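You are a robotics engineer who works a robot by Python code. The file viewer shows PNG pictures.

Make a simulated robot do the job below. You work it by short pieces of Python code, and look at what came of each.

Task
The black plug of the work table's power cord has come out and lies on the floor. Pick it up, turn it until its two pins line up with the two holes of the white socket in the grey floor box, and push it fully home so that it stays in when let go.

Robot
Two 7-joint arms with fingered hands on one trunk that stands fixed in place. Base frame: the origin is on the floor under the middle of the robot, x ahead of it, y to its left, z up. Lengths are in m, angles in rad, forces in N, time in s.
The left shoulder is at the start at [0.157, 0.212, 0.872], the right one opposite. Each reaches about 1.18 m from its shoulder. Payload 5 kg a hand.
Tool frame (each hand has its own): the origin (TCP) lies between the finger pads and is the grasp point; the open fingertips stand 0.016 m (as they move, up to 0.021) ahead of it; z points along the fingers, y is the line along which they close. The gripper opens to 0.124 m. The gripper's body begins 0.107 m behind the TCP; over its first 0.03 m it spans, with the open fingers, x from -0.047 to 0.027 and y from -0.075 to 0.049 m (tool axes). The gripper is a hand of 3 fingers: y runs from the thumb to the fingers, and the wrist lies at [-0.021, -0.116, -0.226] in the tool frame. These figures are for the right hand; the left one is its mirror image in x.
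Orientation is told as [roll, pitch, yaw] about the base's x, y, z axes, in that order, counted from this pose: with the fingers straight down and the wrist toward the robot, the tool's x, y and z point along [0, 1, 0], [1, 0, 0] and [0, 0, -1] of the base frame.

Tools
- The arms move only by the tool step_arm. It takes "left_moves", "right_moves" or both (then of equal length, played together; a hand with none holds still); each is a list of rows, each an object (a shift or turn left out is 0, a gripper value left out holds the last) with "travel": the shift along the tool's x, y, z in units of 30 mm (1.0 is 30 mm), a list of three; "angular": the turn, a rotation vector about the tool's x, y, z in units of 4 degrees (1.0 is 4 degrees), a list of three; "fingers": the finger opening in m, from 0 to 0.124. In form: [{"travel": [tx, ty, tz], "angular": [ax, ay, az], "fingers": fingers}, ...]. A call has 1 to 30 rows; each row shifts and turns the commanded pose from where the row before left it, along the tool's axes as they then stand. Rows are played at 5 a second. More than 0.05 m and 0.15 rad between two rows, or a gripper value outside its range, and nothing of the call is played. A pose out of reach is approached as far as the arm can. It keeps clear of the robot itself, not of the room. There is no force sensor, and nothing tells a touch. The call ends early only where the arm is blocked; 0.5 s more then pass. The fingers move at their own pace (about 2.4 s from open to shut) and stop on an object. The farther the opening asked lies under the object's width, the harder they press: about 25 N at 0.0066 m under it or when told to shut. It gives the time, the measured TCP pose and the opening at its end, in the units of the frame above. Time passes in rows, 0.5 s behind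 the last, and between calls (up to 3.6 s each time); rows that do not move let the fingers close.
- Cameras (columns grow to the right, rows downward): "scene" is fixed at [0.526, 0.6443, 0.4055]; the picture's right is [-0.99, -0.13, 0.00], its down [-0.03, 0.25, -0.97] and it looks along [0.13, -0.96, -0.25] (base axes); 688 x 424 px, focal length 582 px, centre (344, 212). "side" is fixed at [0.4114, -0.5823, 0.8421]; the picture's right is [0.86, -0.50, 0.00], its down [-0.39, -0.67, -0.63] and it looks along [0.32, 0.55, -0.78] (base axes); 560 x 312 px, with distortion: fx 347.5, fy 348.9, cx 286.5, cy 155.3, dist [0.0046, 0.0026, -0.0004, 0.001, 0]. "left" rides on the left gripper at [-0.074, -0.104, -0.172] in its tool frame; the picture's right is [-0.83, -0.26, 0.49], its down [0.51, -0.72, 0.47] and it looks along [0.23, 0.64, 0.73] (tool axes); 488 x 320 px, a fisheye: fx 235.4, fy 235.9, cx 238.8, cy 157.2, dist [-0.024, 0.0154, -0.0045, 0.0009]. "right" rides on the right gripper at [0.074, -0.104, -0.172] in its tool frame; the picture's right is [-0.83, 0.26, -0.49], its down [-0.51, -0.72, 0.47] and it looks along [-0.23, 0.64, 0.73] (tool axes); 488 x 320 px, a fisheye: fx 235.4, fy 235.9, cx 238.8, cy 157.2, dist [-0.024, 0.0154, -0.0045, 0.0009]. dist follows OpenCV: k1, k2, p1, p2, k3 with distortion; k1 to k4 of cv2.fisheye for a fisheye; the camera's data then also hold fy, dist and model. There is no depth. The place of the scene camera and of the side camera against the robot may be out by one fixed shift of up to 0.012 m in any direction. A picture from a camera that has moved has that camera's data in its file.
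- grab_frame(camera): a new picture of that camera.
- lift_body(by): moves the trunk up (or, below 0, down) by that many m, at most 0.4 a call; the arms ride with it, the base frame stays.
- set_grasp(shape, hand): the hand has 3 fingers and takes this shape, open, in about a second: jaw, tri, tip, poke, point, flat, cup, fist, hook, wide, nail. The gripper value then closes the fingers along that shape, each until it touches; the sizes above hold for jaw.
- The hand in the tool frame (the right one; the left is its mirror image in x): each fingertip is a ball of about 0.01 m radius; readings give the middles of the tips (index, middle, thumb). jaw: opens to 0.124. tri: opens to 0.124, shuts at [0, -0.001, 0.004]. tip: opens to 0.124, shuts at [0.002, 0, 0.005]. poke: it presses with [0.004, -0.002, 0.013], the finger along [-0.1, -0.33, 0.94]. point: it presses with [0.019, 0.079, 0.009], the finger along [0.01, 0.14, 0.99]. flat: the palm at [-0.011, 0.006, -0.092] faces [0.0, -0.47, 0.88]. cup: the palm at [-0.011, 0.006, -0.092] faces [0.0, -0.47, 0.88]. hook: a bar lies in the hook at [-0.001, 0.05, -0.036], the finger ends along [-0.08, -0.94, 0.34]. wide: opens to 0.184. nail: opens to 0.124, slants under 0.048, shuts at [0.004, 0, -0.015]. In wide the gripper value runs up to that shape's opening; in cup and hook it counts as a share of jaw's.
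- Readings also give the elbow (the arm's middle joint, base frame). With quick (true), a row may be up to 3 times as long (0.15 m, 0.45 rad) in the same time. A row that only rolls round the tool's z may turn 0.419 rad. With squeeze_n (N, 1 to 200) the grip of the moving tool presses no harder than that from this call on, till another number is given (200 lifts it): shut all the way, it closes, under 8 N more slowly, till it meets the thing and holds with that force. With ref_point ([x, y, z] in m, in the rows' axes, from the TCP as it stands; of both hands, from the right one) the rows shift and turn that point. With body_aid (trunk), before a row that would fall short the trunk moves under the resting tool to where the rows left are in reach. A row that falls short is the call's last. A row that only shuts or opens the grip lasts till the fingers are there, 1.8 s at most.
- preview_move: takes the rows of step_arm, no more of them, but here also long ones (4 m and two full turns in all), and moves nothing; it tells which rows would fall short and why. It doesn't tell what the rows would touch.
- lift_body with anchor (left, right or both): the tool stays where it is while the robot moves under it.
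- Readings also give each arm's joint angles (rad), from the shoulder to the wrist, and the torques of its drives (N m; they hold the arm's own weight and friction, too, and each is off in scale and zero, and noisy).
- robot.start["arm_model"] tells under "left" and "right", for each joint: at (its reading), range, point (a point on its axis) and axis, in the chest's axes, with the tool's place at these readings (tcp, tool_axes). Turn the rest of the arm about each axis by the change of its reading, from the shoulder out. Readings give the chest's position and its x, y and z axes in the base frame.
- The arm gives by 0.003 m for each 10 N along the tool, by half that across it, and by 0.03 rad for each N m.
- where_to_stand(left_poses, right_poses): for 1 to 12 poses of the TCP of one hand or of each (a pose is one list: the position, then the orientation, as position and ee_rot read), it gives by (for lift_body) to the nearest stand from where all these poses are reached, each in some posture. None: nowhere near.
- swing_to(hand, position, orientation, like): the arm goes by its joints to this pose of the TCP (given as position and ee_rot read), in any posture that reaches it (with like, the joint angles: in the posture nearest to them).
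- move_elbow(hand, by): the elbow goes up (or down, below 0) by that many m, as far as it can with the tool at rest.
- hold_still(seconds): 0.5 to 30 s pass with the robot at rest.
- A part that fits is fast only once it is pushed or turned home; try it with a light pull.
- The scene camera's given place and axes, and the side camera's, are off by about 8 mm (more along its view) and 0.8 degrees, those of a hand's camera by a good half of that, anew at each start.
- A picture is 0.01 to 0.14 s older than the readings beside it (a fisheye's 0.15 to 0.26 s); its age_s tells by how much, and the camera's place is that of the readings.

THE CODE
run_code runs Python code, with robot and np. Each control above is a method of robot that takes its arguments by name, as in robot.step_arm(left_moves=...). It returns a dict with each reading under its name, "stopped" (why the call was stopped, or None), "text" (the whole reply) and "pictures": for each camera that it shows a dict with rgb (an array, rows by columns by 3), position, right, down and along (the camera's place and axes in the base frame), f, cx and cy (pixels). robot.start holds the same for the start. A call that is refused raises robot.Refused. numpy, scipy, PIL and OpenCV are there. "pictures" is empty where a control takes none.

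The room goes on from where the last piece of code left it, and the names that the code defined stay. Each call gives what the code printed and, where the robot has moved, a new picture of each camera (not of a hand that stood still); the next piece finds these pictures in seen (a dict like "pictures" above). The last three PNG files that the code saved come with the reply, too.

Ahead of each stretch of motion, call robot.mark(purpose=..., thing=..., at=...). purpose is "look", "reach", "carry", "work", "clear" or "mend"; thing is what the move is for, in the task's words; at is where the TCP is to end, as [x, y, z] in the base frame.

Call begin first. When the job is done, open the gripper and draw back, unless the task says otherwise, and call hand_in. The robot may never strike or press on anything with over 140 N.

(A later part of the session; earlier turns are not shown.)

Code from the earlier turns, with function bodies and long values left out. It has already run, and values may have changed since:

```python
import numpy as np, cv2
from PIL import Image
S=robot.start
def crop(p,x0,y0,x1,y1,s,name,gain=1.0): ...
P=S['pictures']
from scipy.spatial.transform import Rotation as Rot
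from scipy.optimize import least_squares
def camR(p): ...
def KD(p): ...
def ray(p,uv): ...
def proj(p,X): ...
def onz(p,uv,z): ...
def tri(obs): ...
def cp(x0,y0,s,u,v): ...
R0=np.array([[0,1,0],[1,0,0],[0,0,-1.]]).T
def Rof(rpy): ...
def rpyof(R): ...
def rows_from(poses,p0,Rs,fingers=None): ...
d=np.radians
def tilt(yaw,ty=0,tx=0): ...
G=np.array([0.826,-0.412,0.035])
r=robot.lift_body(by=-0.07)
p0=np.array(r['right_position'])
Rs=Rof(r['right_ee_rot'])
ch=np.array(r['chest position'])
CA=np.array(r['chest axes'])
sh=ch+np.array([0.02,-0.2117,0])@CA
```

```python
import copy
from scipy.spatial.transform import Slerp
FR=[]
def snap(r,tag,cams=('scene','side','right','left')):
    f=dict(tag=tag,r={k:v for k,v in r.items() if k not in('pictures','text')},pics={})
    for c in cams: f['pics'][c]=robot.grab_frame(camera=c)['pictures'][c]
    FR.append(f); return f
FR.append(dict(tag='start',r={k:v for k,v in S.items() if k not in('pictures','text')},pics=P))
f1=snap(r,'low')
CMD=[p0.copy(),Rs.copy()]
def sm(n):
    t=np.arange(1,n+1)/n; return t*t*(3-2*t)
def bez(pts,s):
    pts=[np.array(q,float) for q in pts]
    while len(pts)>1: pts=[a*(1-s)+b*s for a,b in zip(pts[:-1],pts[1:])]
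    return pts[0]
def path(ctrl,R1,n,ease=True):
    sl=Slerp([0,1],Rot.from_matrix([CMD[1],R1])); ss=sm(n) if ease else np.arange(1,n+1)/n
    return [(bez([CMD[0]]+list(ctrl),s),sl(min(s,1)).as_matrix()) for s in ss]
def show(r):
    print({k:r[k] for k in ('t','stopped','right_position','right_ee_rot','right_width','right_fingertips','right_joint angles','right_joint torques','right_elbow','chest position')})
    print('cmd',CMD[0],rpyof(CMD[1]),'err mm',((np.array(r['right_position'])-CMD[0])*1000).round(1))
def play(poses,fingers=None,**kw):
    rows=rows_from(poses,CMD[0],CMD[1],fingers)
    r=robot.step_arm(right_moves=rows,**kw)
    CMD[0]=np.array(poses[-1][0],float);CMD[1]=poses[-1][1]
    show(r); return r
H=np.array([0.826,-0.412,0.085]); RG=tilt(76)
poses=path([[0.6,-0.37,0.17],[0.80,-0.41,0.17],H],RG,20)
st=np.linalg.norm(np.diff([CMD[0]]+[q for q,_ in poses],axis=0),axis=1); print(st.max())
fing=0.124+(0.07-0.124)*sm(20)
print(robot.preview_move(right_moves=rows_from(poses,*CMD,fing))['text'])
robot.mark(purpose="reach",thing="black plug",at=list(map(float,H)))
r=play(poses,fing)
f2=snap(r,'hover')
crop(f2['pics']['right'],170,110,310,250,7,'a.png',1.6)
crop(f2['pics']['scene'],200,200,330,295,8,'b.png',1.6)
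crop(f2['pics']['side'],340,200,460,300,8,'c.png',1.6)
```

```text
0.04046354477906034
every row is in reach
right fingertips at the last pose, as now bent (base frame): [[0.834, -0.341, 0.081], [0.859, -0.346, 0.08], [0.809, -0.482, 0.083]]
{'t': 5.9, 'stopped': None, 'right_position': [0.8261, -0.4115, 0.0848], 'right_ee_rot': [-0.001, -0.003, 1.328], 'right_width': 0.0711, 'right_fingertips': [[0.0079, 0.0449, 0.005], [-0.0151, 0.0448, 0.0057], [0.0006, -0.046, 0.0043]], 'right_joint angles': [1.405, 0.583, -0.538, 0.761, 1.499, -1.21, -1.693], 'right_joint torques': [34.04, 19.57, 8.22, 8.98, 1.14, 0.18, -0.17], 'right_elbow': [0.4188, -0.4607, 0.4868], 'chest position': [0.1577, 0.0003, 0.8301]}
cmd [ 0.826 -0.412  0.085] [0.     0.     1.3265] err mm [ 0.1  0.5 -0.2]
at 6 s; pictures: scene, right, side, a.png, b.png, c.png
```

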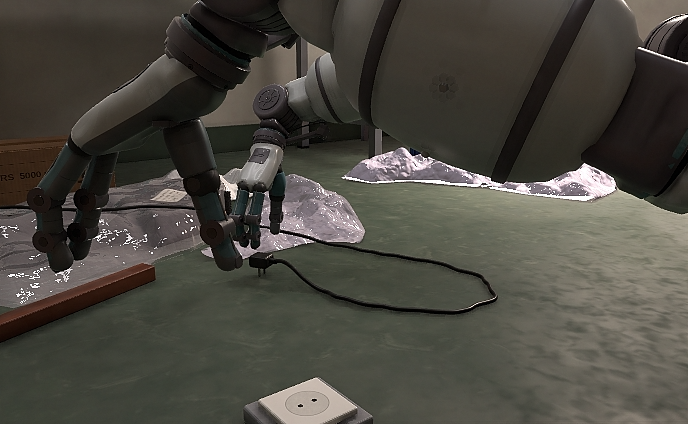

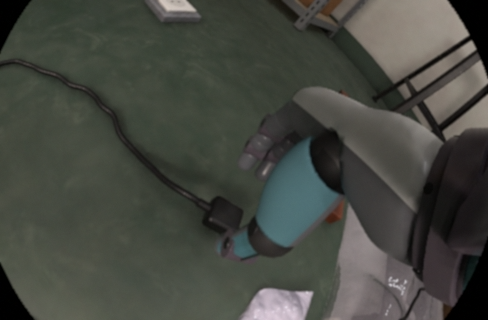

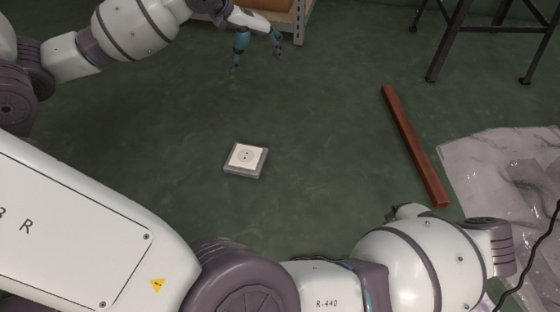

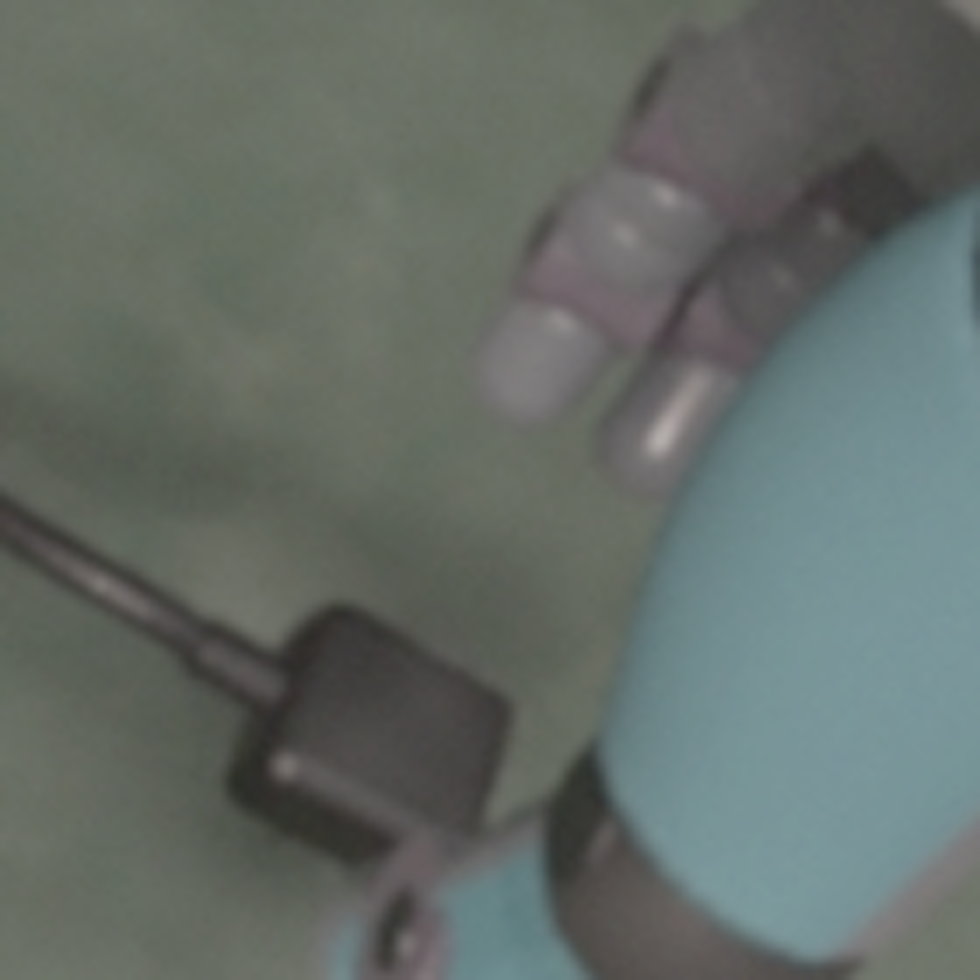

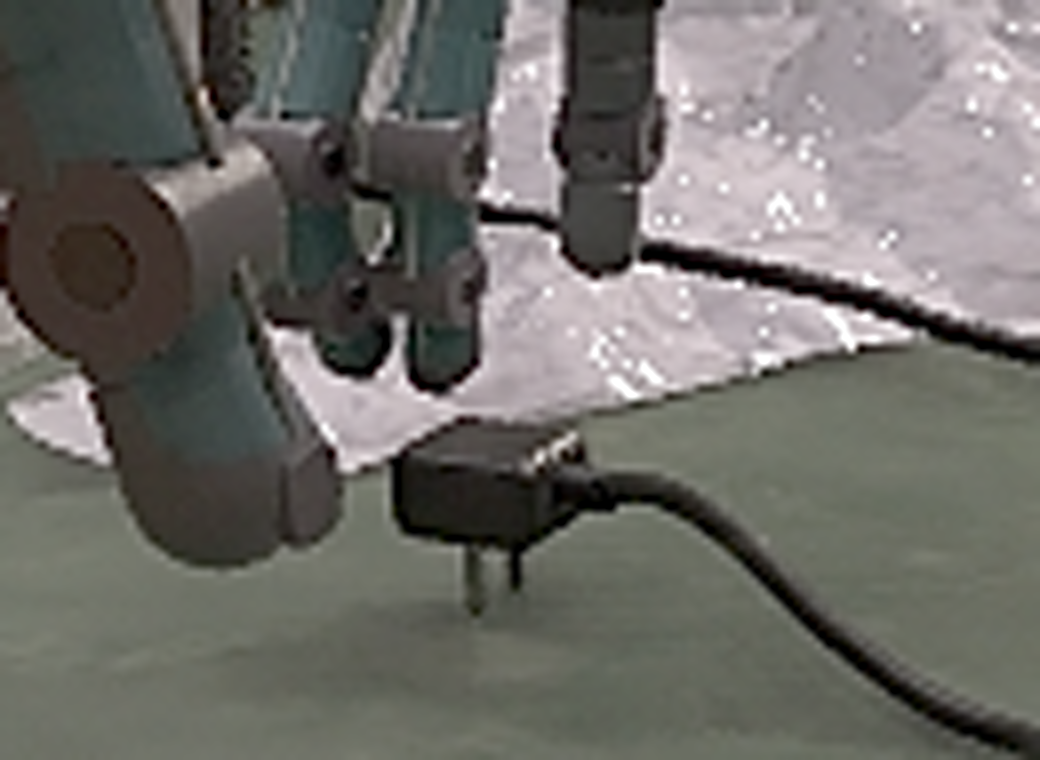

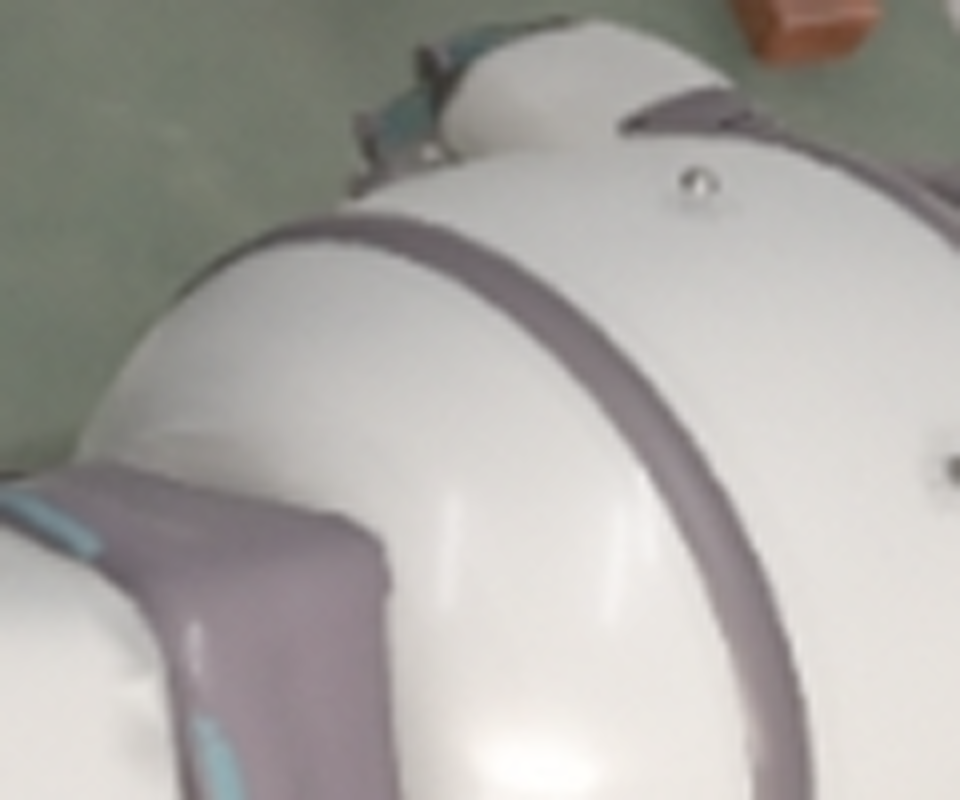

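```python
def tips(f,hand):
    r=f['r']; R=Rof(r[hand+'_ee_rot']); return np.array(r[hand+'_position'])+np.array(r[hand+'_fingertips'])@R.T
def over(p,x0,y0,x1,y1,s,name,pts=(),lines=(),circ=(),gain=1.5,ret=False):
    c=p['rgb'][y0:y1,x0:x1].astype(np.float32); c=255*(c/255)**(1/gain)
    c=np.ascontiguousarray(cv2.resize(np.clip(c,0,255).astype(np.uint8),None,fx=s,fy=s,interpolation=cv2.INTER_CUBIC))
    T=lambda uv:(np.array(uv).reshape(-1,2)-[x0,y0]+.5)*s-.5
    for X in pts:
        u=T(proj(p,X))[0]; cv2.drawMarker(c,(int(round(u[0])),int(round(u[1]))),(255,0,0),cv2.MARKER_CROSS,9,1)
    for L in lines:
        u=T(proj(p,L)); cv2.polylines(c,[np.round(u*16).astype(np.int32)],False,(255,255,0),1,cv2.LINE_AA,4)
    for X,rad in circ:
        v=np.array(X)-p['position']; v/=np.linalg.norm(v); a=np.cross(v,[0.3,0.5,0.8]);a/=np.linalg.norm(a);b=np.cross(v,a)
        t=np.linspace(0,2*np.pi,40); u=T(proj(p,X+rad*(np.outer(np.cos(t),a)+np.outer(np.sin(t),b))))
        cv2.polylines(c,[np.round(u*16).astype(np.int32)],False,(0,255,255),1,cv2.LINE_AA,4)
    if ret: return c
    Image.fromarray(c).save(name)
def mosaic(ims,name,cols=2):
    h=max(i.shape[0] for i in ims);w=max(i.shape[1] for i in ims); rows=(len(ims)+cols-1)//cols
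    M=np.zeros((h*rows,w*cols,3),np.uint8)
    for k,i in enumerate(ims): M[k//cols*h:k//cols*h+i.shape[0],k%cols*w:k%cols*w+i.shape[1]]=i
    Image.fromarray(M).save(name)
for f in FR:
    print(f['tag'],proj(f['pics']['scene'],np.r_[tips(f,'right'),tips(f,'left')]).round(1).tolist())
print(proj(f2['pics']['right'],tips(f2,'right')), cp(170,110,7,533,366),cp(170,110,7,655,442))
print([cp(200,200,8,*q) for q in [(444,355),(355,342),(600,235)]])
crop(f1['pics']['left'],345,228,435,318,10,'a.png',1.2)
crop(f1['pics']['right'],65,8,131,58,14,'b.png',1.2)
crop(f2['pics']['right'],138,0,208,30,14,'c.png',1.2)
```

```text
start [[460.9, 177.3], [459.6, 175.5], [549.5, 177.8], [66.1, 169.4], [48.9, 176.4], [217.1, 172.5]]
low [[459.0, 218.6], [457.8, 215.9], [546.0, 219.5], [77.4, 244.6], [61.3, 254.7], [223.7, 251.7]]
hover [[254.1, 241.9], [243.4, 240.9], [273.7, 228.7], [77.4, 245.0], [61.3, 255.2], [223.7, 252.2]]
[[245.2427 165.3649]
 [262.7625 176.5711]
 [225.9211 250.4543]] [245.7143 161.8571] [263.1429 172.7143]
[array([255.0625, 243.9375]), array([243.9375, 242.3125]), array([274.5625, 228.9375])]
at 6 s; pictures: a.png, b.png, c.png
```

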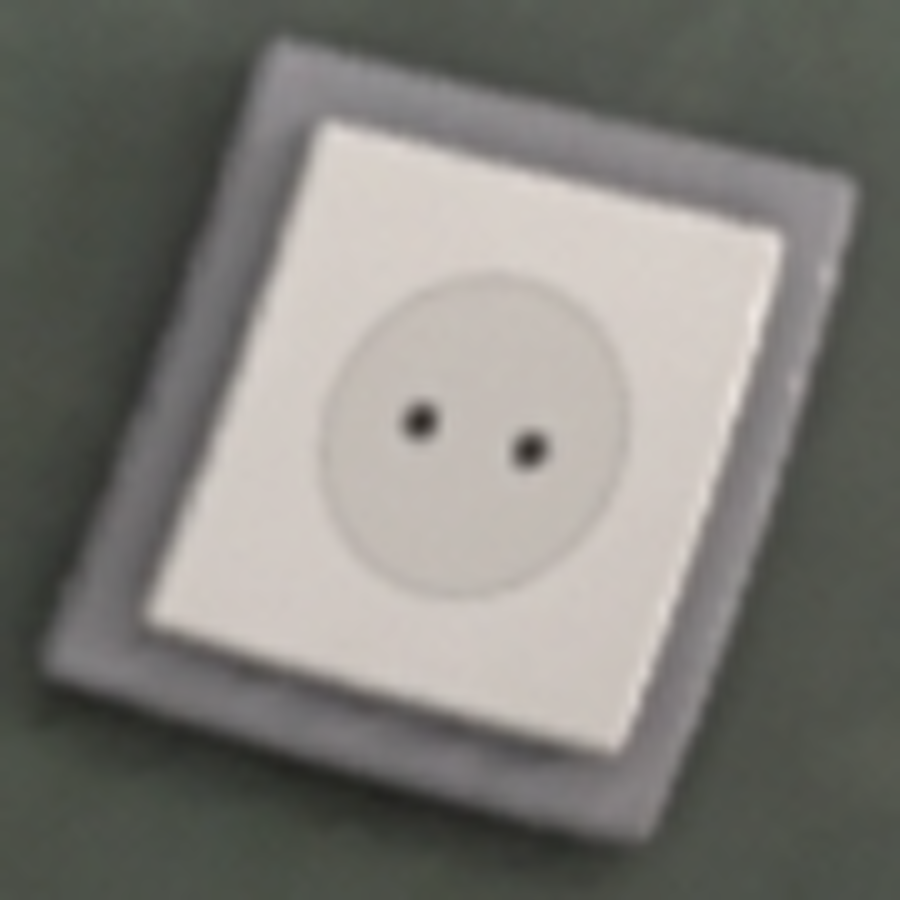

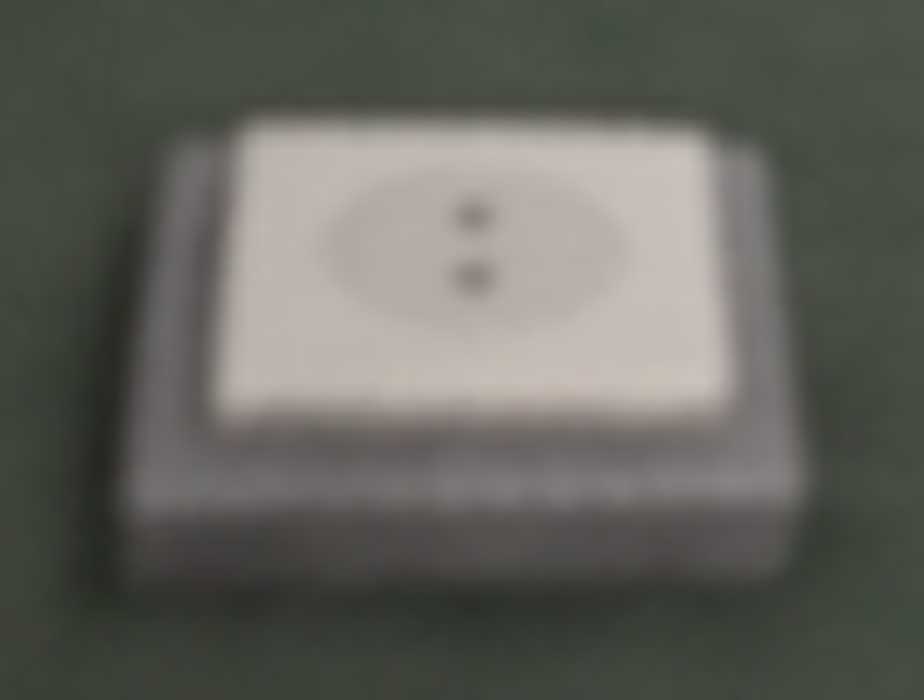

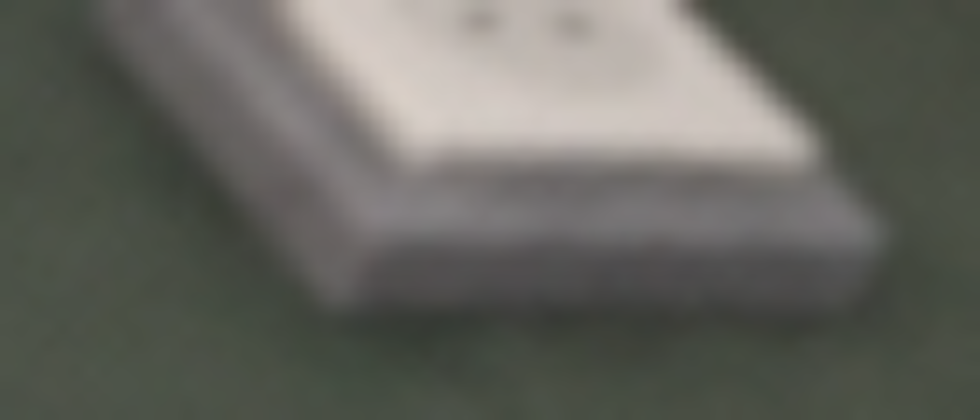

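```python
crop(f1['pics']['scene'],440,180,570,240,8,'a.png',1.8)
crop(P['scene'],440,145,570,200,8,'b.png',1.8)
mosaic([over(f1['pics']['scene'],20,200,260,285,4,None,ret=True,gain=1.8),over(P['scene'],20,125,260,210,4,None,ret=True,gain=1.8)],'c.png',1)
```

```text
at 6 s; pictures: a.png, b.png, c.png
```

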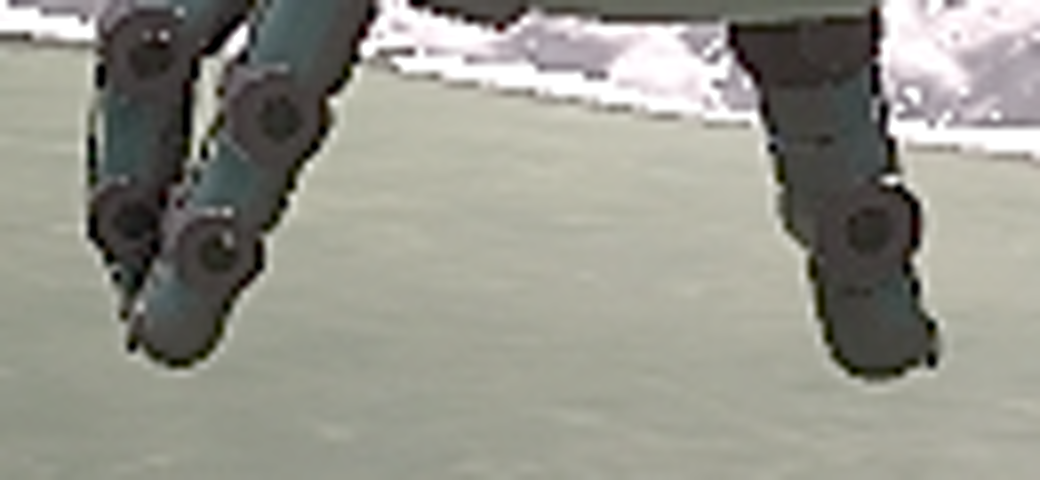

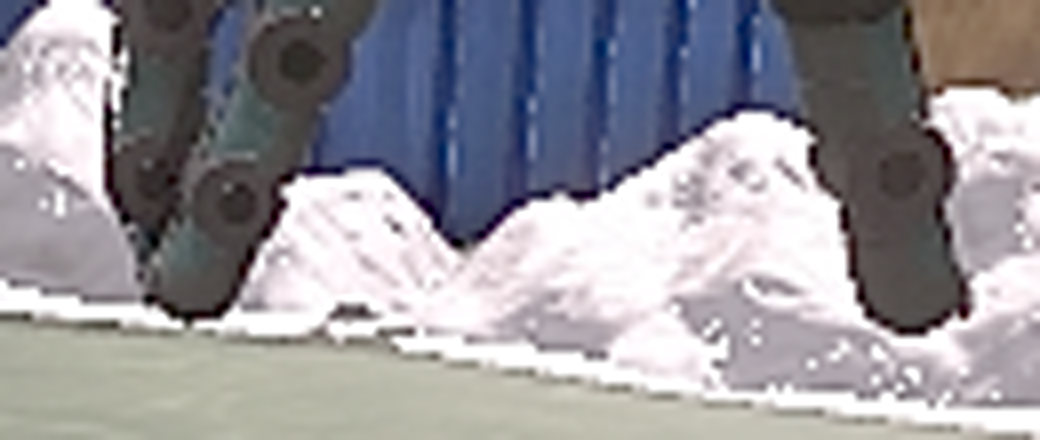

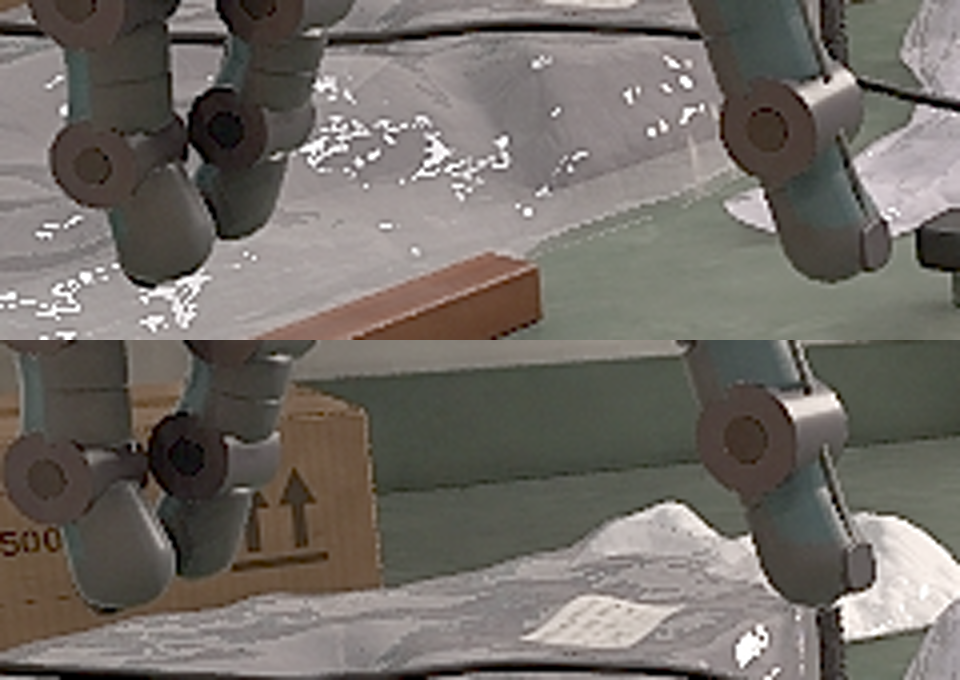

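```python
CAMS=['scene','side','right','left']
def cam(f,c,x):
    p=dict(f['pics'][c]); i=CAMS.index(c)*6; M=camR(p)   # rows right,down,along
    p['position']=np.array(p['position'])+x[i:i+3]@M
    M2=Rot.from_rotvec(x[i+3:i+6]).as_matrix()@M
    p['right'],p['down'],p['along']=M2; return p
# params: 0..23 cams; 24..27 socket x,y,z,yaw; 28 plate half; 29 hole half; 30..35 plug pose (bottom-centre of body, rotvec); 36 L/2, 37 W/2, 38 H, 39 pin len, 40 radius, 41 pin offset a
def sockpts(x):
    c=x[24:27];u=np.array([np.cos(x[27]),np.sin(x[27]),0]);v=np.array([-u[1],u[0],0]);a=x[28];h=x[29]
    return dict(hp=c+h*u,hm=c-h*u,N=c+a*(u+v),E=c+a*(u-v),S=c-a*(u+v),W=c+a*(v-u))
def plugT(x): return x[30:33],Rot.from_rotvec([x[33],x[34],0]).as_matrix()@Rot.from_euler('z',x[35]).as_matrix()  # cols: b(pin axis), a(cord), up
def pinpts(x,T,t=1.0):
    o,R=T; return [o+R@[s*x[29],x[41],-x[39]*t] for s in (1,-1)]
F0=FR[0]
SO=[]
def addS(f,c,cr,dct,sig=0.4):
    for k,q in dct.items(): SO.append((f,c,k,cp(*cr,*q),sig*(0.5 if k[0]=='h' else 1.3)))
addS(F0,'scene',(235,364,7),dict(hp=(458,292),hm=(555,252),E=(162,256),S=(573,90),W=(862,306)))
addS(F0,'side',(215,132,14),dict(hp=(446,296),hm=(416,363),N=(315,160),E=(675,232),S=(562,535),W=(188,457)))
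addS(F0,'left',(345,230,10),dict(hp=(382,414),hm=(476,440),E=(303,155),S=(700,260),W=(553,700),N=(147,587)))
addS(F0,'right',(62,30,14),dict(hp=(463,240),hm=(466,306),N=(243,147),E=(685,138),S=(708,444),W=(230,465)))
addS(f1,'left',(345,228,10),dict(hp=(420,421),hm=(529,450),E=(322,118),S=(786,236),W=(620,754),N=(143,622)))
addS(f1,'right',(65,8,14),dict(hp=(472,215),hm=(473,277),N=(238,122),E=(712,130),S=(735,412),W=(212,420)))
addS(f2,'right',(138,0,14),dict(hp=(573,24),hm=(481,18),S=(405,165),E=(828,160)),0.6)
TO=[] # fingertip observations
def addT(f,c,hand,cr,dct,sig):
    for k,q in dct.items(): TO.append((f,c,tips(f,hand)[k],cp(*cr,*q),sig))
addT(f2,'scene','right',(200,200,8),{0:(444,352),1:(355,338),2:(600,233)},0.6)
addT(f1,'scene','right',(440,180,8),{0:(178,323),2:(876,331)},0.6)
addT(F0,'scene','right',(440,145,8),{0:(193,275),2:(910,285)},0.6)
addT(f1,'scene','left',(20,200,4),{1:(165,240),0:(237,198),2:(827,236)},1.2)
addT(F0,'scene','left',(20,125,4),{1:(120,563-340),0:(205,538-340),2:(810,558-340)},1.2)
addT(f2,'right','right',(170,110,7),{0:(535,364),1:(657,440)},1.5)
PO=[(F0,'scene',0,cp(230,235,10,293,417),0.4),(F0,'scene',1,cp(230,235,10,346,392),0.4)]
PO2=[(F0,'scene',0,cp(230,235,10,292,345),0.3),(F0,'scene',1,cp(230,235,10,345,350),0.3)] # on the pin axis
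# silhouette points of the plug body
SIL=[]
def addSil(f,c,cr,pts,sig): SIL.append((f,c,np.array([cp(*cr,*q) for q in pts]),sig))
addSil(F0,'scene',(230,235,10),[(189,240),(191,290),(215,319),(260,327),(330,340),(370,325),(410,300),(433,225),(425,188),(370,178),(300,171),(250,187),(210,209)],0.4)
addSil(F0,'side',(360,230,12),[(400,203),(450,188),(500,177),(535,222),(565,275),(583,315),(555,357),(500,373),(450,387),(405,392),(380,362),(336,265),(347,225)],0.4)
addSil(f2,'right',(170,110,7),[(345,603),(400,631),(450,665),(500,697),(513,725),(500,775),(490,810),(340,860),(290,835),(245,807),(226,778),(240,735),(295,635),(318,612)],0.5)
addSil(F0,'right',(230,80,10),[(370,228),(408,192),(445,225),(480,265),(333,275),(415,335)],0.8)
def raybox(o,D,T,x):
    # signed distance (rad) of rays to rounded box outline
    c,R=T; rr=x[40]; hb=np.array([x[37]-rr,x[36]-rr,x[38]/2-rr]); cc=c+R[:,2]*x[38]/2
    ol=(o-cc)@R; Dl=D@R; t0=-(Dl@ol); out=[]
    V=np.array([[i,j,k] for i in(-1,1) for j in(-1,1) for k in(-1,1)])*hb-ol
    V/=np.linalg.norm(V,axis=1)[:,None]
    w=-ol/np.linalg.norm(ol); e1=np.cross(w,[0.1,0.2,1]);e1/=np.linalg.norm(e1);e2=np.cross(w,e1)
    Vp=np.c_[V@e1,V@e2]/(V@w)[:,None]; Dp=np.c_[Dl@e1,Dl@e2]/(Dl@w)[:,None]
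    from scipy.spatial import ConvexHull
    hv=Vp[ConvexHull(Vp).vertices]; A=hv;B=np.roll(hv,-1,0);E=B-A
    t=np.clip((((Dp[:,None]-A)*E).sum(2))/(E*E).sum(1),0,1); dist=np.linalg.norm(Dp[:,None]-A-t[...,None]*E,axis=2).min(1)
    ins=((E[:,0]*(Dp[:,None,1]-A[:,1])-E[:,1]*(Dp[:,None,0]-A[:,0]))>0).all(1)
    return np.where(ins,-dist,dist)-rr/np.linalg.norm(ol)
def getT(f,x): return plugT(x)
def lineres(p,uv,A,B):
    a,b=proj(p,[A,B]);e=(b-a)/np.linalg.norm(b-a); return e[0]*(uv-a)[1]-e[1]*(uv-a)[0]
def res(x,verbose=False):
    out=[];sp=sockpts(x);cache={}
    def C(f,c):
        k=(f['tag'],c)
        if k not in cache: cache[k]=cam(f,c,x)
        return cache[k]
    def add(tag,e,sig):
        out.append(np.atleast_1d(e)/sig)
        if verbose: print(tag,np.round(e,2))
    for f,c,k,uv,s in SO: add((f['tag'],c,k),proj(C(f,c),sp[k])[0]-uv,s)
    for f,c,X,uv,s in TO: add((f['tag'],c,'tip'),proj(C(f,c),X)[0]-uv,s)
    for f,c,k,uv,s in PO: add((f['tag'],c,'pin'),proj(C(f,c),pinpts(x,getT(f,x))[k])[0]-uv,s)
    for f,c,k,uv,s in PO2: T=getT(f,x); add((f['tag'],c,'pinax'),lineres(C(f,c),uv,pinpts(x,T)[k],pinpts(x,T,0)[k]),s)
    for f,c,uv,s in SIL:
        p=C(f,c); add((f['tag'],c,'sil'),raybox(p['position'],ray(p,uv),getT(f,x),x)*p['f'],s)
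    pp=pinpts(x,plugT(x)); add('floor',np.array([pp[0][2],pp[1][2]])*1000,0.3)
    for i,(sp_,sr) in enumerate([(0.008,0.008),(0.008,0.008),(0.003,0.005),(0.003,0.005)]):
        out.append(x[i*6:i*6+3]/sp_); out.append(x[i*6+3:i*6+6]/sr)
    out.append([(x[29]-0.0095)/0.0002,(x[40]-0.003)/0.001,x[41]/0.003,x[33]/0.1,x[34]/0.1])
    out+=EXTRA(x)
    return np.concatenate(out)
EXTRA=lambda x:[]
x=np.zeros(42); x[24:30]=[0.647,0.057,0.032,d(45),0.041,0.0095]; x[30:42]=[0.826,-0.412,0.019,0,0,d(76),0.0175,0.016,0.019,0.019,0.003,0]
def solve(x):
    s=least_squares(res,x,x_scale=0.001,loss='soft_l1',f_scale=1.5); sd=np.sqrt(np.diag(np.linalg.inv(s.jac.T@s.jac))); return s.x,sd,s.cost
x,sd,cost=solve(x); res(x,True); print(cost)
print(x[:24].reshape(4,6)); print(x[24:30],sd[24:30]); print(x[30:],sd[30:],np.degrees(x[[27,33,34,35]]),sep='\n')
```

```text
('start', 'scene', 'hp') [0.06 0.1 ]
('start', 'scene', 'hm') [0.02 0.14]
('start', 'scene', 'E') [-0.35 -1.69]
('start', 'scene', 'S') [-0.14 -0.54]
('start', 'scene', 'W') [ 0.12 -0.6 ]
('start', 'side', 'hp') [0.06 0.18]
('start', 'side', 'hm') [0.1 0.2]
('start', 'side', 'N') [-0.02 -0.61]
('start', 'side', 'E') [ 0.14 -0.39]
('start', 'side', 'S') [-0.35 -0.78]
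('start', 'side', 'W') [-0.69 -1.12]
('start', 'left', 'hp') [0.4  0.32]
('start', 'left', 'hm') [0.28 0.19]
('start', 'left', 'E') [-0.11  0.45]
('start', 'left', 'S') [ 0.1  -0.04]
('start', 'left', 'W') [0.04 0.12]
('start', 'left', 'N') [ 0.01 -0.07]
('start', 'right', 'hp') [-0.14  0.1 ]
('start', 'right', 'hm') [-0.31  0.1 ]
('start', 'right', 'N') [-0.11 -0.23]
('start', 'right', 'E') [-0.45 -0.15]
('start', 'right', 'S') [-0.33 -1.78]
('start', 'right', 'W') [-0.56 -1.89]
('low', 'left', 'hp') [-0.09 -0.13]
('low', 'left', 'hm') [-0.12 -0.19]
('low', 'left', 'E') [-0.39 -0.04]
('low', 'left', 'S') [-0.24 -0.45]
('low', 'left', 'W') [-0.48 -0.15]
('low', 'left', 'N') [-0.44 -0.29]
('low', 'right', 'hp') [0.33 0.35]
('low', 'right', 'hm') [0.2  0.29]
('low', 'right', 'N') [0.3  0.19]
('low', 'right', 'E') [0.02 0.07]
('low', 'right', 'S') [ 0.1  -1.31]
('low', 'right', 'W') [-0.05 -1.6 ]
('hover', 'right', 'hp') [ 0.04 -0.01]
('hover', 'right', 'hm') [0.04 0.02]
('hover', 'right', 'S') [ 1.26 -2.55]
('hover', 'right', 'E') [ 0.35 -0.74]
('hover', 'scene', 'tip') [-0.14 -0.7 ]
('hover', 'scene', 'tip') [ 0.23 -0.03]
('hover', 'scene', 'tip') [-0.1   0.69]
('low', 'scene', 'tip') [-0.17  0.54]
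('low', 'scene', 'tip') [0.04 0.75]
('start', 'scene', 'tip') [0.06 0.04]
('start', 'scene', 'tip') [-0.36 -0.41]
('low', 'scene', 'tip') [1.42 0.72]
('low', 'scene', 'tip') [-0.36  0.55]
('low', 'scene', 'tip') [ 0.88 -0.82]
('start', 'scene', 'tip') [0.22 0.73]
('start', 'scene', 'tip') [-3.66 -0.46]
('start', 'scene', 'tip') [-1.21 -1.37]
('hover', 'right', 'tip') [-0.6  0.7]
('hover', 'right', 'tip') [-0.79  1.07]
('start', 'scene', 'pin') [0.26 0.03]
('start', 'scene', 'pin') [ 0.06 -0.69]
('start', 'scene', 'pinax') 0.09
('start', 'scene', 'pinax') 0.04
('start', 'scene', 'sil') [ 0.23  0.35 -0.06  0.12  0.46 -0.15 -0.19  0.22  0.29  0.41  0.23 -0.21 -0.17]
('start', 'side', 'sil') [-0.17  0.04 -0.04 -0.23  0.01  0.04  0.    0.06  0.17 -0.26 -0.1  -0.19  0.05]
('hover', 'right', 'sil') [-0.19  0.34 -0.09 -0.31 -0.55  0.05  0.36 -0.31  0.09 -0.18 -0.28  0.36 -0.35  0.39]
('start', 'right', 'sil') [-0.87 -0.87 -1.77 -0.1   0.91  0.19]
floor [-0.1  -0.01]
74.54906729864136
[[-0.0063 -0.0077  0.007   0.0053 -0.0032  0.0029]
 [ 0.0032 -0.0024  0.0146 -0.001  -0.0073 -0.0028]
 [-0.0006  0.0041 -0.0036 -0.0039 -0.0013  0.0034]
 [ 0.0002 -0.0082  0.0042  0.0089 -0.0205  0.0033]]
[0.6508 0.0524 0.0274 0.7786 0.0417 0.0096] [0.0006 0.0008 0.0008 0.0055 0.0002 0.0001]
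[ 0.8316 -0.411   0.0199  0.0025  0.0258  1.2883  0.0184  0.0162  0.0216  0.0199  0.0027 -0.0001]
[0.0007 0.001  0.0008 0.0204 0.023  0.0185 0.0004 0.0004 0.0009 0.0008 0.0009 0.0008]
[44.6091  0.1438  1.4806 73.8121]
at 6 s; pictures: none, as the robot has not moved
```

```python
RG=tilt(74.3); c,Rp=plugT(x)
GP=np.array([c[0],c[1],0.038])+RG[:,0]*0.0033+RG[:,1]*0.0005; print(GP)
robot.mark(purpose="reach",thing="black plug",at=list(map(float,GP)))
poses=path([GP+[0,0,0.02],GP],RG,7)
r=play(poses,0.07+(0.048-0.07)*sm(7))
f3=snap(r,'pre',('scene','right'))
def boxlines(x,T):
    o,R=T;W,L,Hh=x[37],x[36],x[38];Ls=[]
    for z in(0,Hh): Ls.append([o+R@[i*W,j*L,z] for i,j in[(1,1),(1,-1),(-1,-1),(-1,1),(1,1)]])
    for i in(1,-1):
        for j in(1,-1): Ls.append([o+R@[i*W,j*L,0],o+R@[i*W,j*L,Hh]])
    for a,b in zip(pinpts(x,T,0),pinpts(x,T)): Ls.append([a,b])
    return Ls
over(cam(f3,'right',x),180,130,300,250,8,'a.png',lines=boxlines(x,plugT(x)),circ=[(t,0.009) for t in tips(f3,'right')])
over(cam(f3,'scene',x),220,220,310,290,11,'b.png',lines=boxlines(x,plugT(x)),circ=[(t,0.009) for t in tips(f3,'right')])
```

```text
[ 0.8286 -0.4097  0.038 ]
{'t': 7.8, 'stopped': None, 'right_position': [0.828, -0.4087, 0.0384], 'right_ee_rot': [-0.001, -0.001, 1.302], 'right_width': 0.0461, 'right_fingertips': [[0.0081, 0.0339, 0.0046], [-0.0154, 0.0343, 0.0058], [0.0004, -0.0345, 0.0039]], 'right_joint angles': [1.459, 0.494, -0.524, 0.534, 1.494, -1.164, -1.822], 'right_joint torques': [34.84, 17.18, 5.8, 8.48, 1.06, 0.05, -0.18], 'right_elbow': [0.4464, -0.4228, 0.4855], 'chest position': [0.1576, 0.0003, 0.8301]}
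cmd [ 0.8286 -0.4097  0.038 ] [0.     0.     1.2968] err mm [-0.6  1.   0.4]
at 8 s; pictures: scene, right, side, a.png, b.png
```

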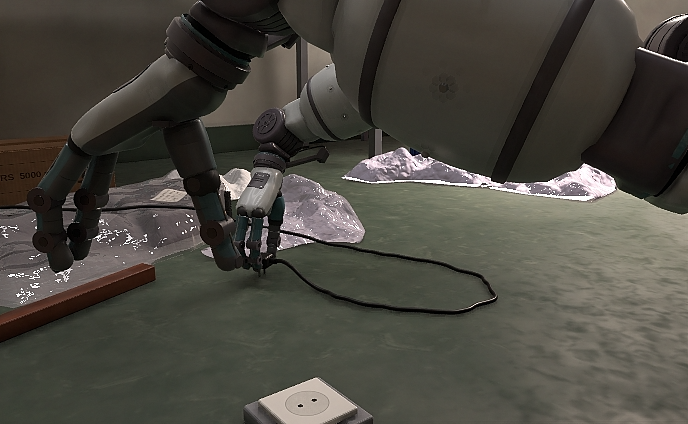

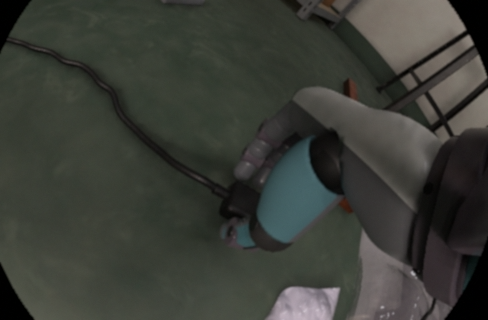

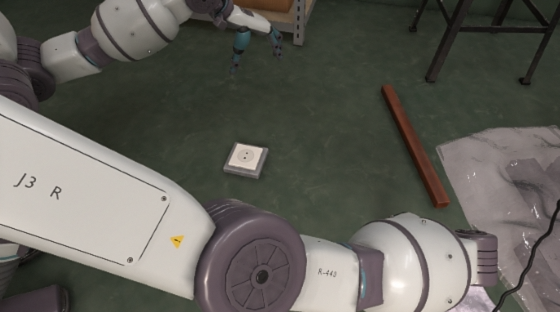

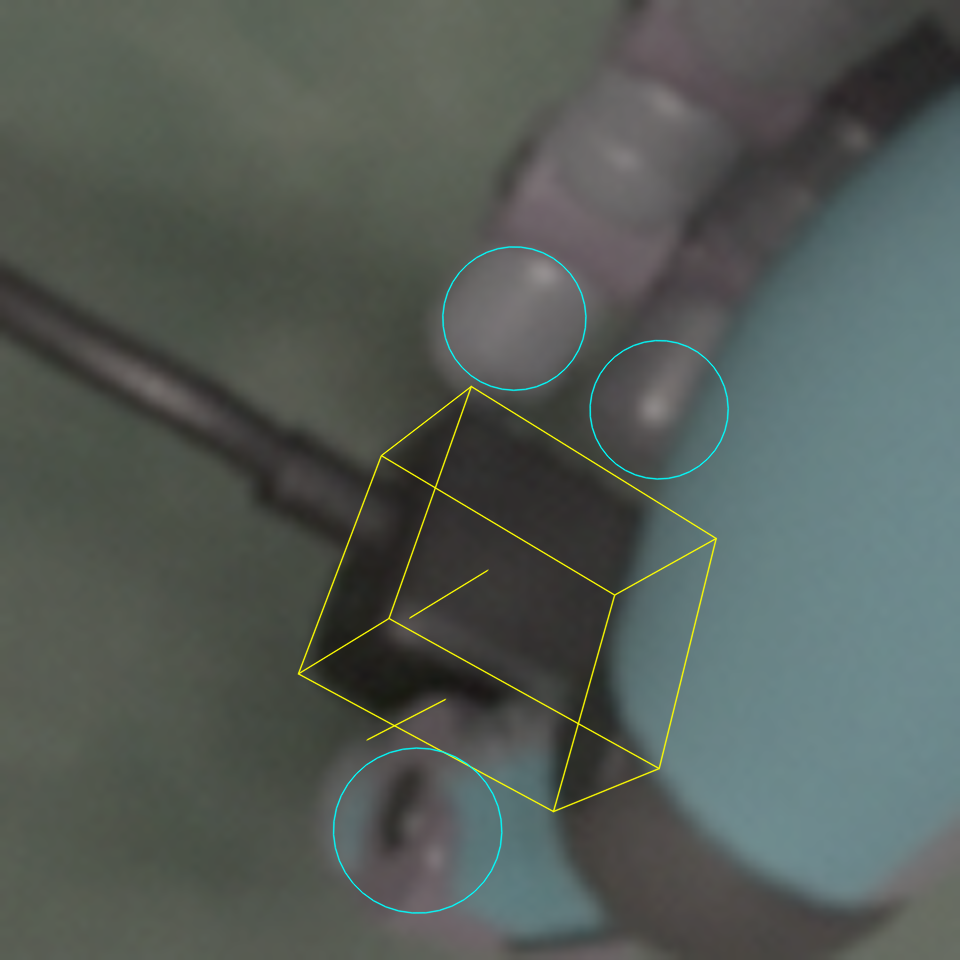

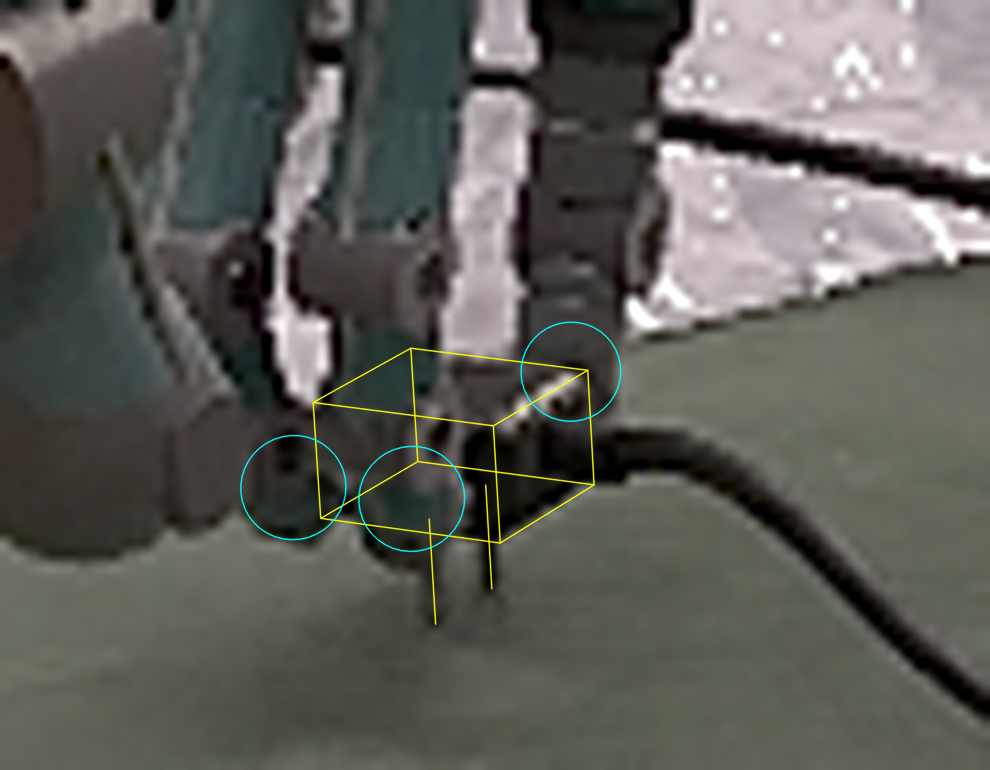

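```python
robot.mark(purpose="reach",thing="black plug",at=list(map(float,GP)))
r=robot.step_arm(right_moves=[dict(fingers=0.0)]); show(r)
f4=snap(r,'grip',('scene','right'))
over(cam(f4,'right',x),180,130,300,250,8,'a.png',lines=boxlines(x,plugT(x)),circ=[(t,0.009) for t in tips(f4,'right')],gain=1.9)
over(cam(f4,'scene',x),220,220,310,290,11,'b.png',lines=boxlines(x,plugT(x)),circ=[(t,0.009) for t in tips(f4,'right')],gain=1.9)
```

```text
{'t': 9.3, 'stopped': None, 'right_position': [0.8279, -0.4089, 0.038], 'right_ee_rot': [-0.001, -0.001, 1.302], 'right_width': 0.0286, 'right_fingertips': [[0.0091, 0.0222, 0.0053], [-0.0149, 0.0234, 0.0037], [0.0003, -0.0281, 0.0032]], 'right_joint angles': [1.459, 0.494, -0.524, 0.532, 1.494, -1.164, -1.822], 'right_joint torques': [36.13, 16.53, 6.13, 8.49, 1.19, -0.09, -0.16], 'right_elbow': [0.4464, -0.4228, 0.4855], 'chest position': [0.1577, 0.0003, 0.8301]}
cmd [ 0.8286 -0.4097  0.038 ] [0.     0.     1.2968] err mm [-0.7  0.8  0. ]
at 9 s; pictures: scene, right, side, a.png, b.png
```

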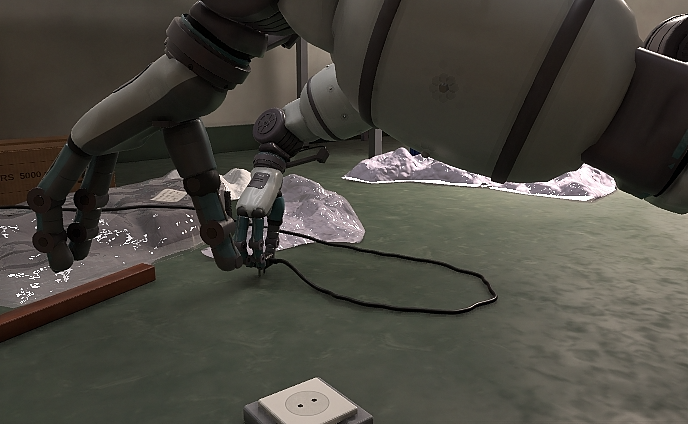

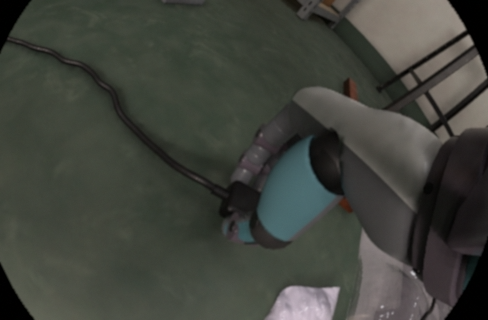

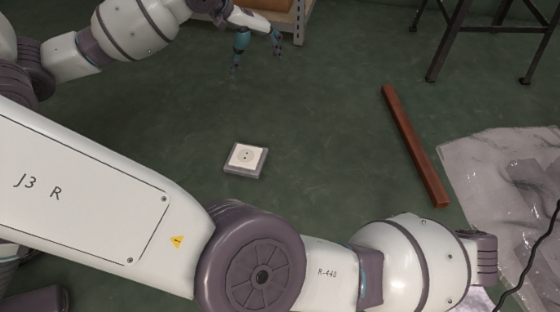

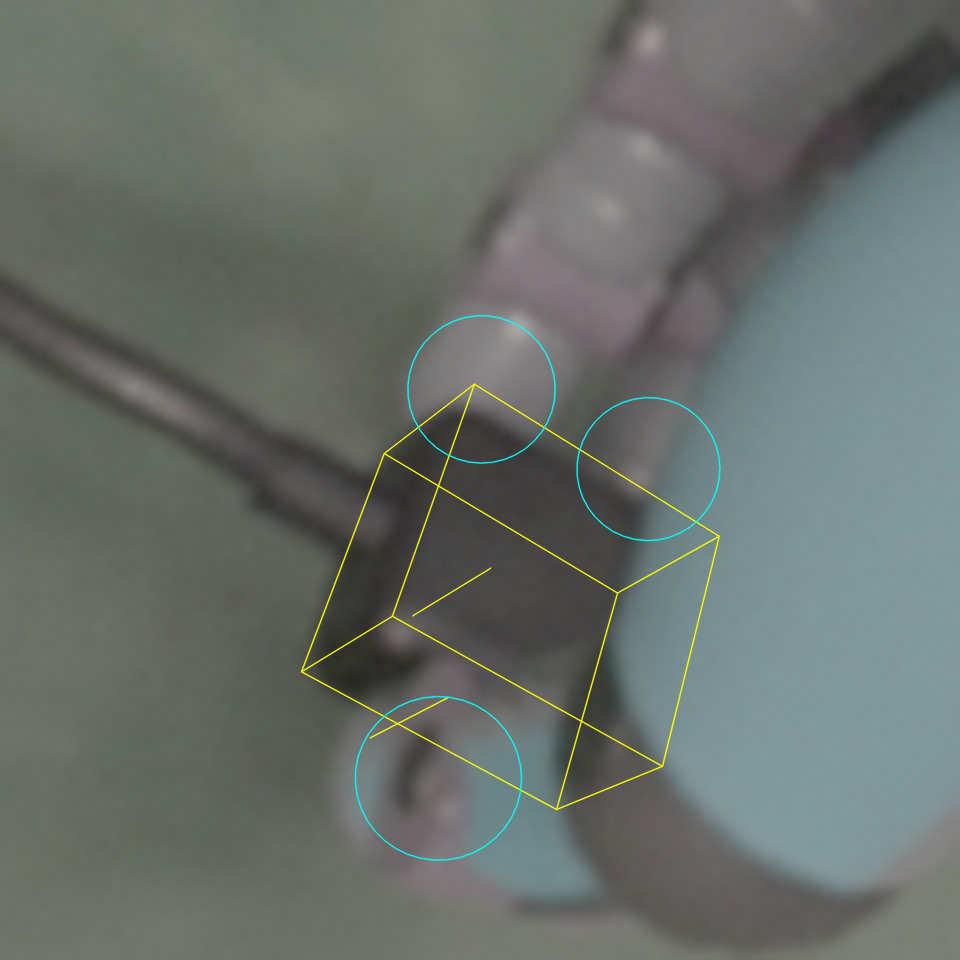

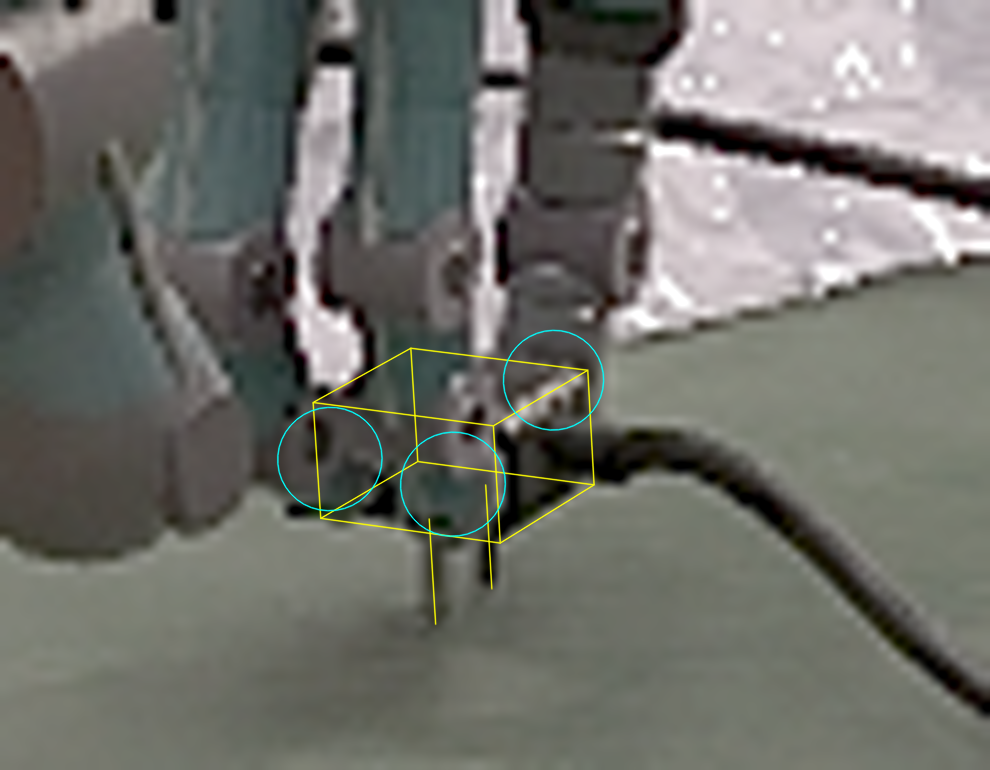

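```python
RS=tilt(45.0)
HS=np.array([x[24],x[25],0.108])+RS[:,0]*0.0035+RS[:,1]*0.002
poses=path([GP+[0,0,0.13],[0.69,-0.08,0.15],HS],RS,24)
st=np.linalg.norm(np.diff([CMD[0]]+[q for q,_ in poses],axis=0),axis=1); print(st.max())
pv=robot.preview_move(right_moves=rows_from(poses,*CMD))['text'];print(pv)
assert pv.startswith('every')
robot.mark(purpose="carry",thing="black plug",at=list(map(float,HS)))
r=play(poses)
f5=snap(r,'over')
def toolT(f): return np.array(f['r']['right_position']),Rof(f['r']['right_ee_rot'])
t4,R4=toolT(f4); c,Rp=plugT(x); HELD=(R4.T@(c-t4),R4.T@Rp); print(HELD)
def heldT(f,H=None):
    H=H or HELD; t,R=toolT(f); return t+R@H[0],R@H[1]
def socklines(x):
    sp=sockpts(x); t=np.linspace(0,2*np.pi,30); ring=lambda c,r:c+r*np.c_[np.cos(t),np.sin(t),0*t]
    return [[sp[k] for k in 'NESWN'],ring(sp['hp'],0.003),ring(sp['hm'],0.003)]
over(cam(f5,'right',x),150,150,290,290,7,'a.png',lines=boxlines(x,heldT(f5))+socklines(x),gain=1.5)
over(cam(f5,'scene',x),245,304,375,424,8,'b.png',lines=boxlines(x,heldT(f5))+socklines(x),gain=1.7)
```

```text
0.0409838134723288
every row is in reach
right fingertips at the last pose, as now bent (base frame): [[0.658, 0.078, 0.103], [0.677, 0.063, 0.104], [0.629, 0.037, 0.105]]
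{'t': 14.6, 'stopped': None, 'right_position': [0.6482, 0.0556, 0.1073], 'right_ee_rot': [0.0, 0.001, 0.787], 'right_width': 0.0283, 'right_fingertips': [[0.0091, 0.0222, 0.0053], [-0.0149, 0.0234, 0.0037], [0.0003, -0.0281, 0.0032]], 'right_joint angles': [0.916, 0.276, -0.689, 1.719, 0.328, -0.965, -0.103], 'right_joint torques': [17.75, -0.69, 4.62, 16.32, 0.52, 1.92, -0.02], 'right_elbow': [0.2386, -0.3181, 0.3546], 'chest position': [0.1578, 0.0003, 0.8296]}
cmd [0.6498 0.0563 0.108 ] [0.     0.     0.7854] err mm [-1.6 -0.7 -0.7]
(array([-0.0041, -0.0011,  0.0181]), array([[-0.0137,  0.9996, -0.0266],
       [ 0.9999,  0.0138,  0.0054],
       [ 0.0058, -0.0265, -0.9996]]))
at 15 s; pictures: scene, right, side, a.png, b.png
```

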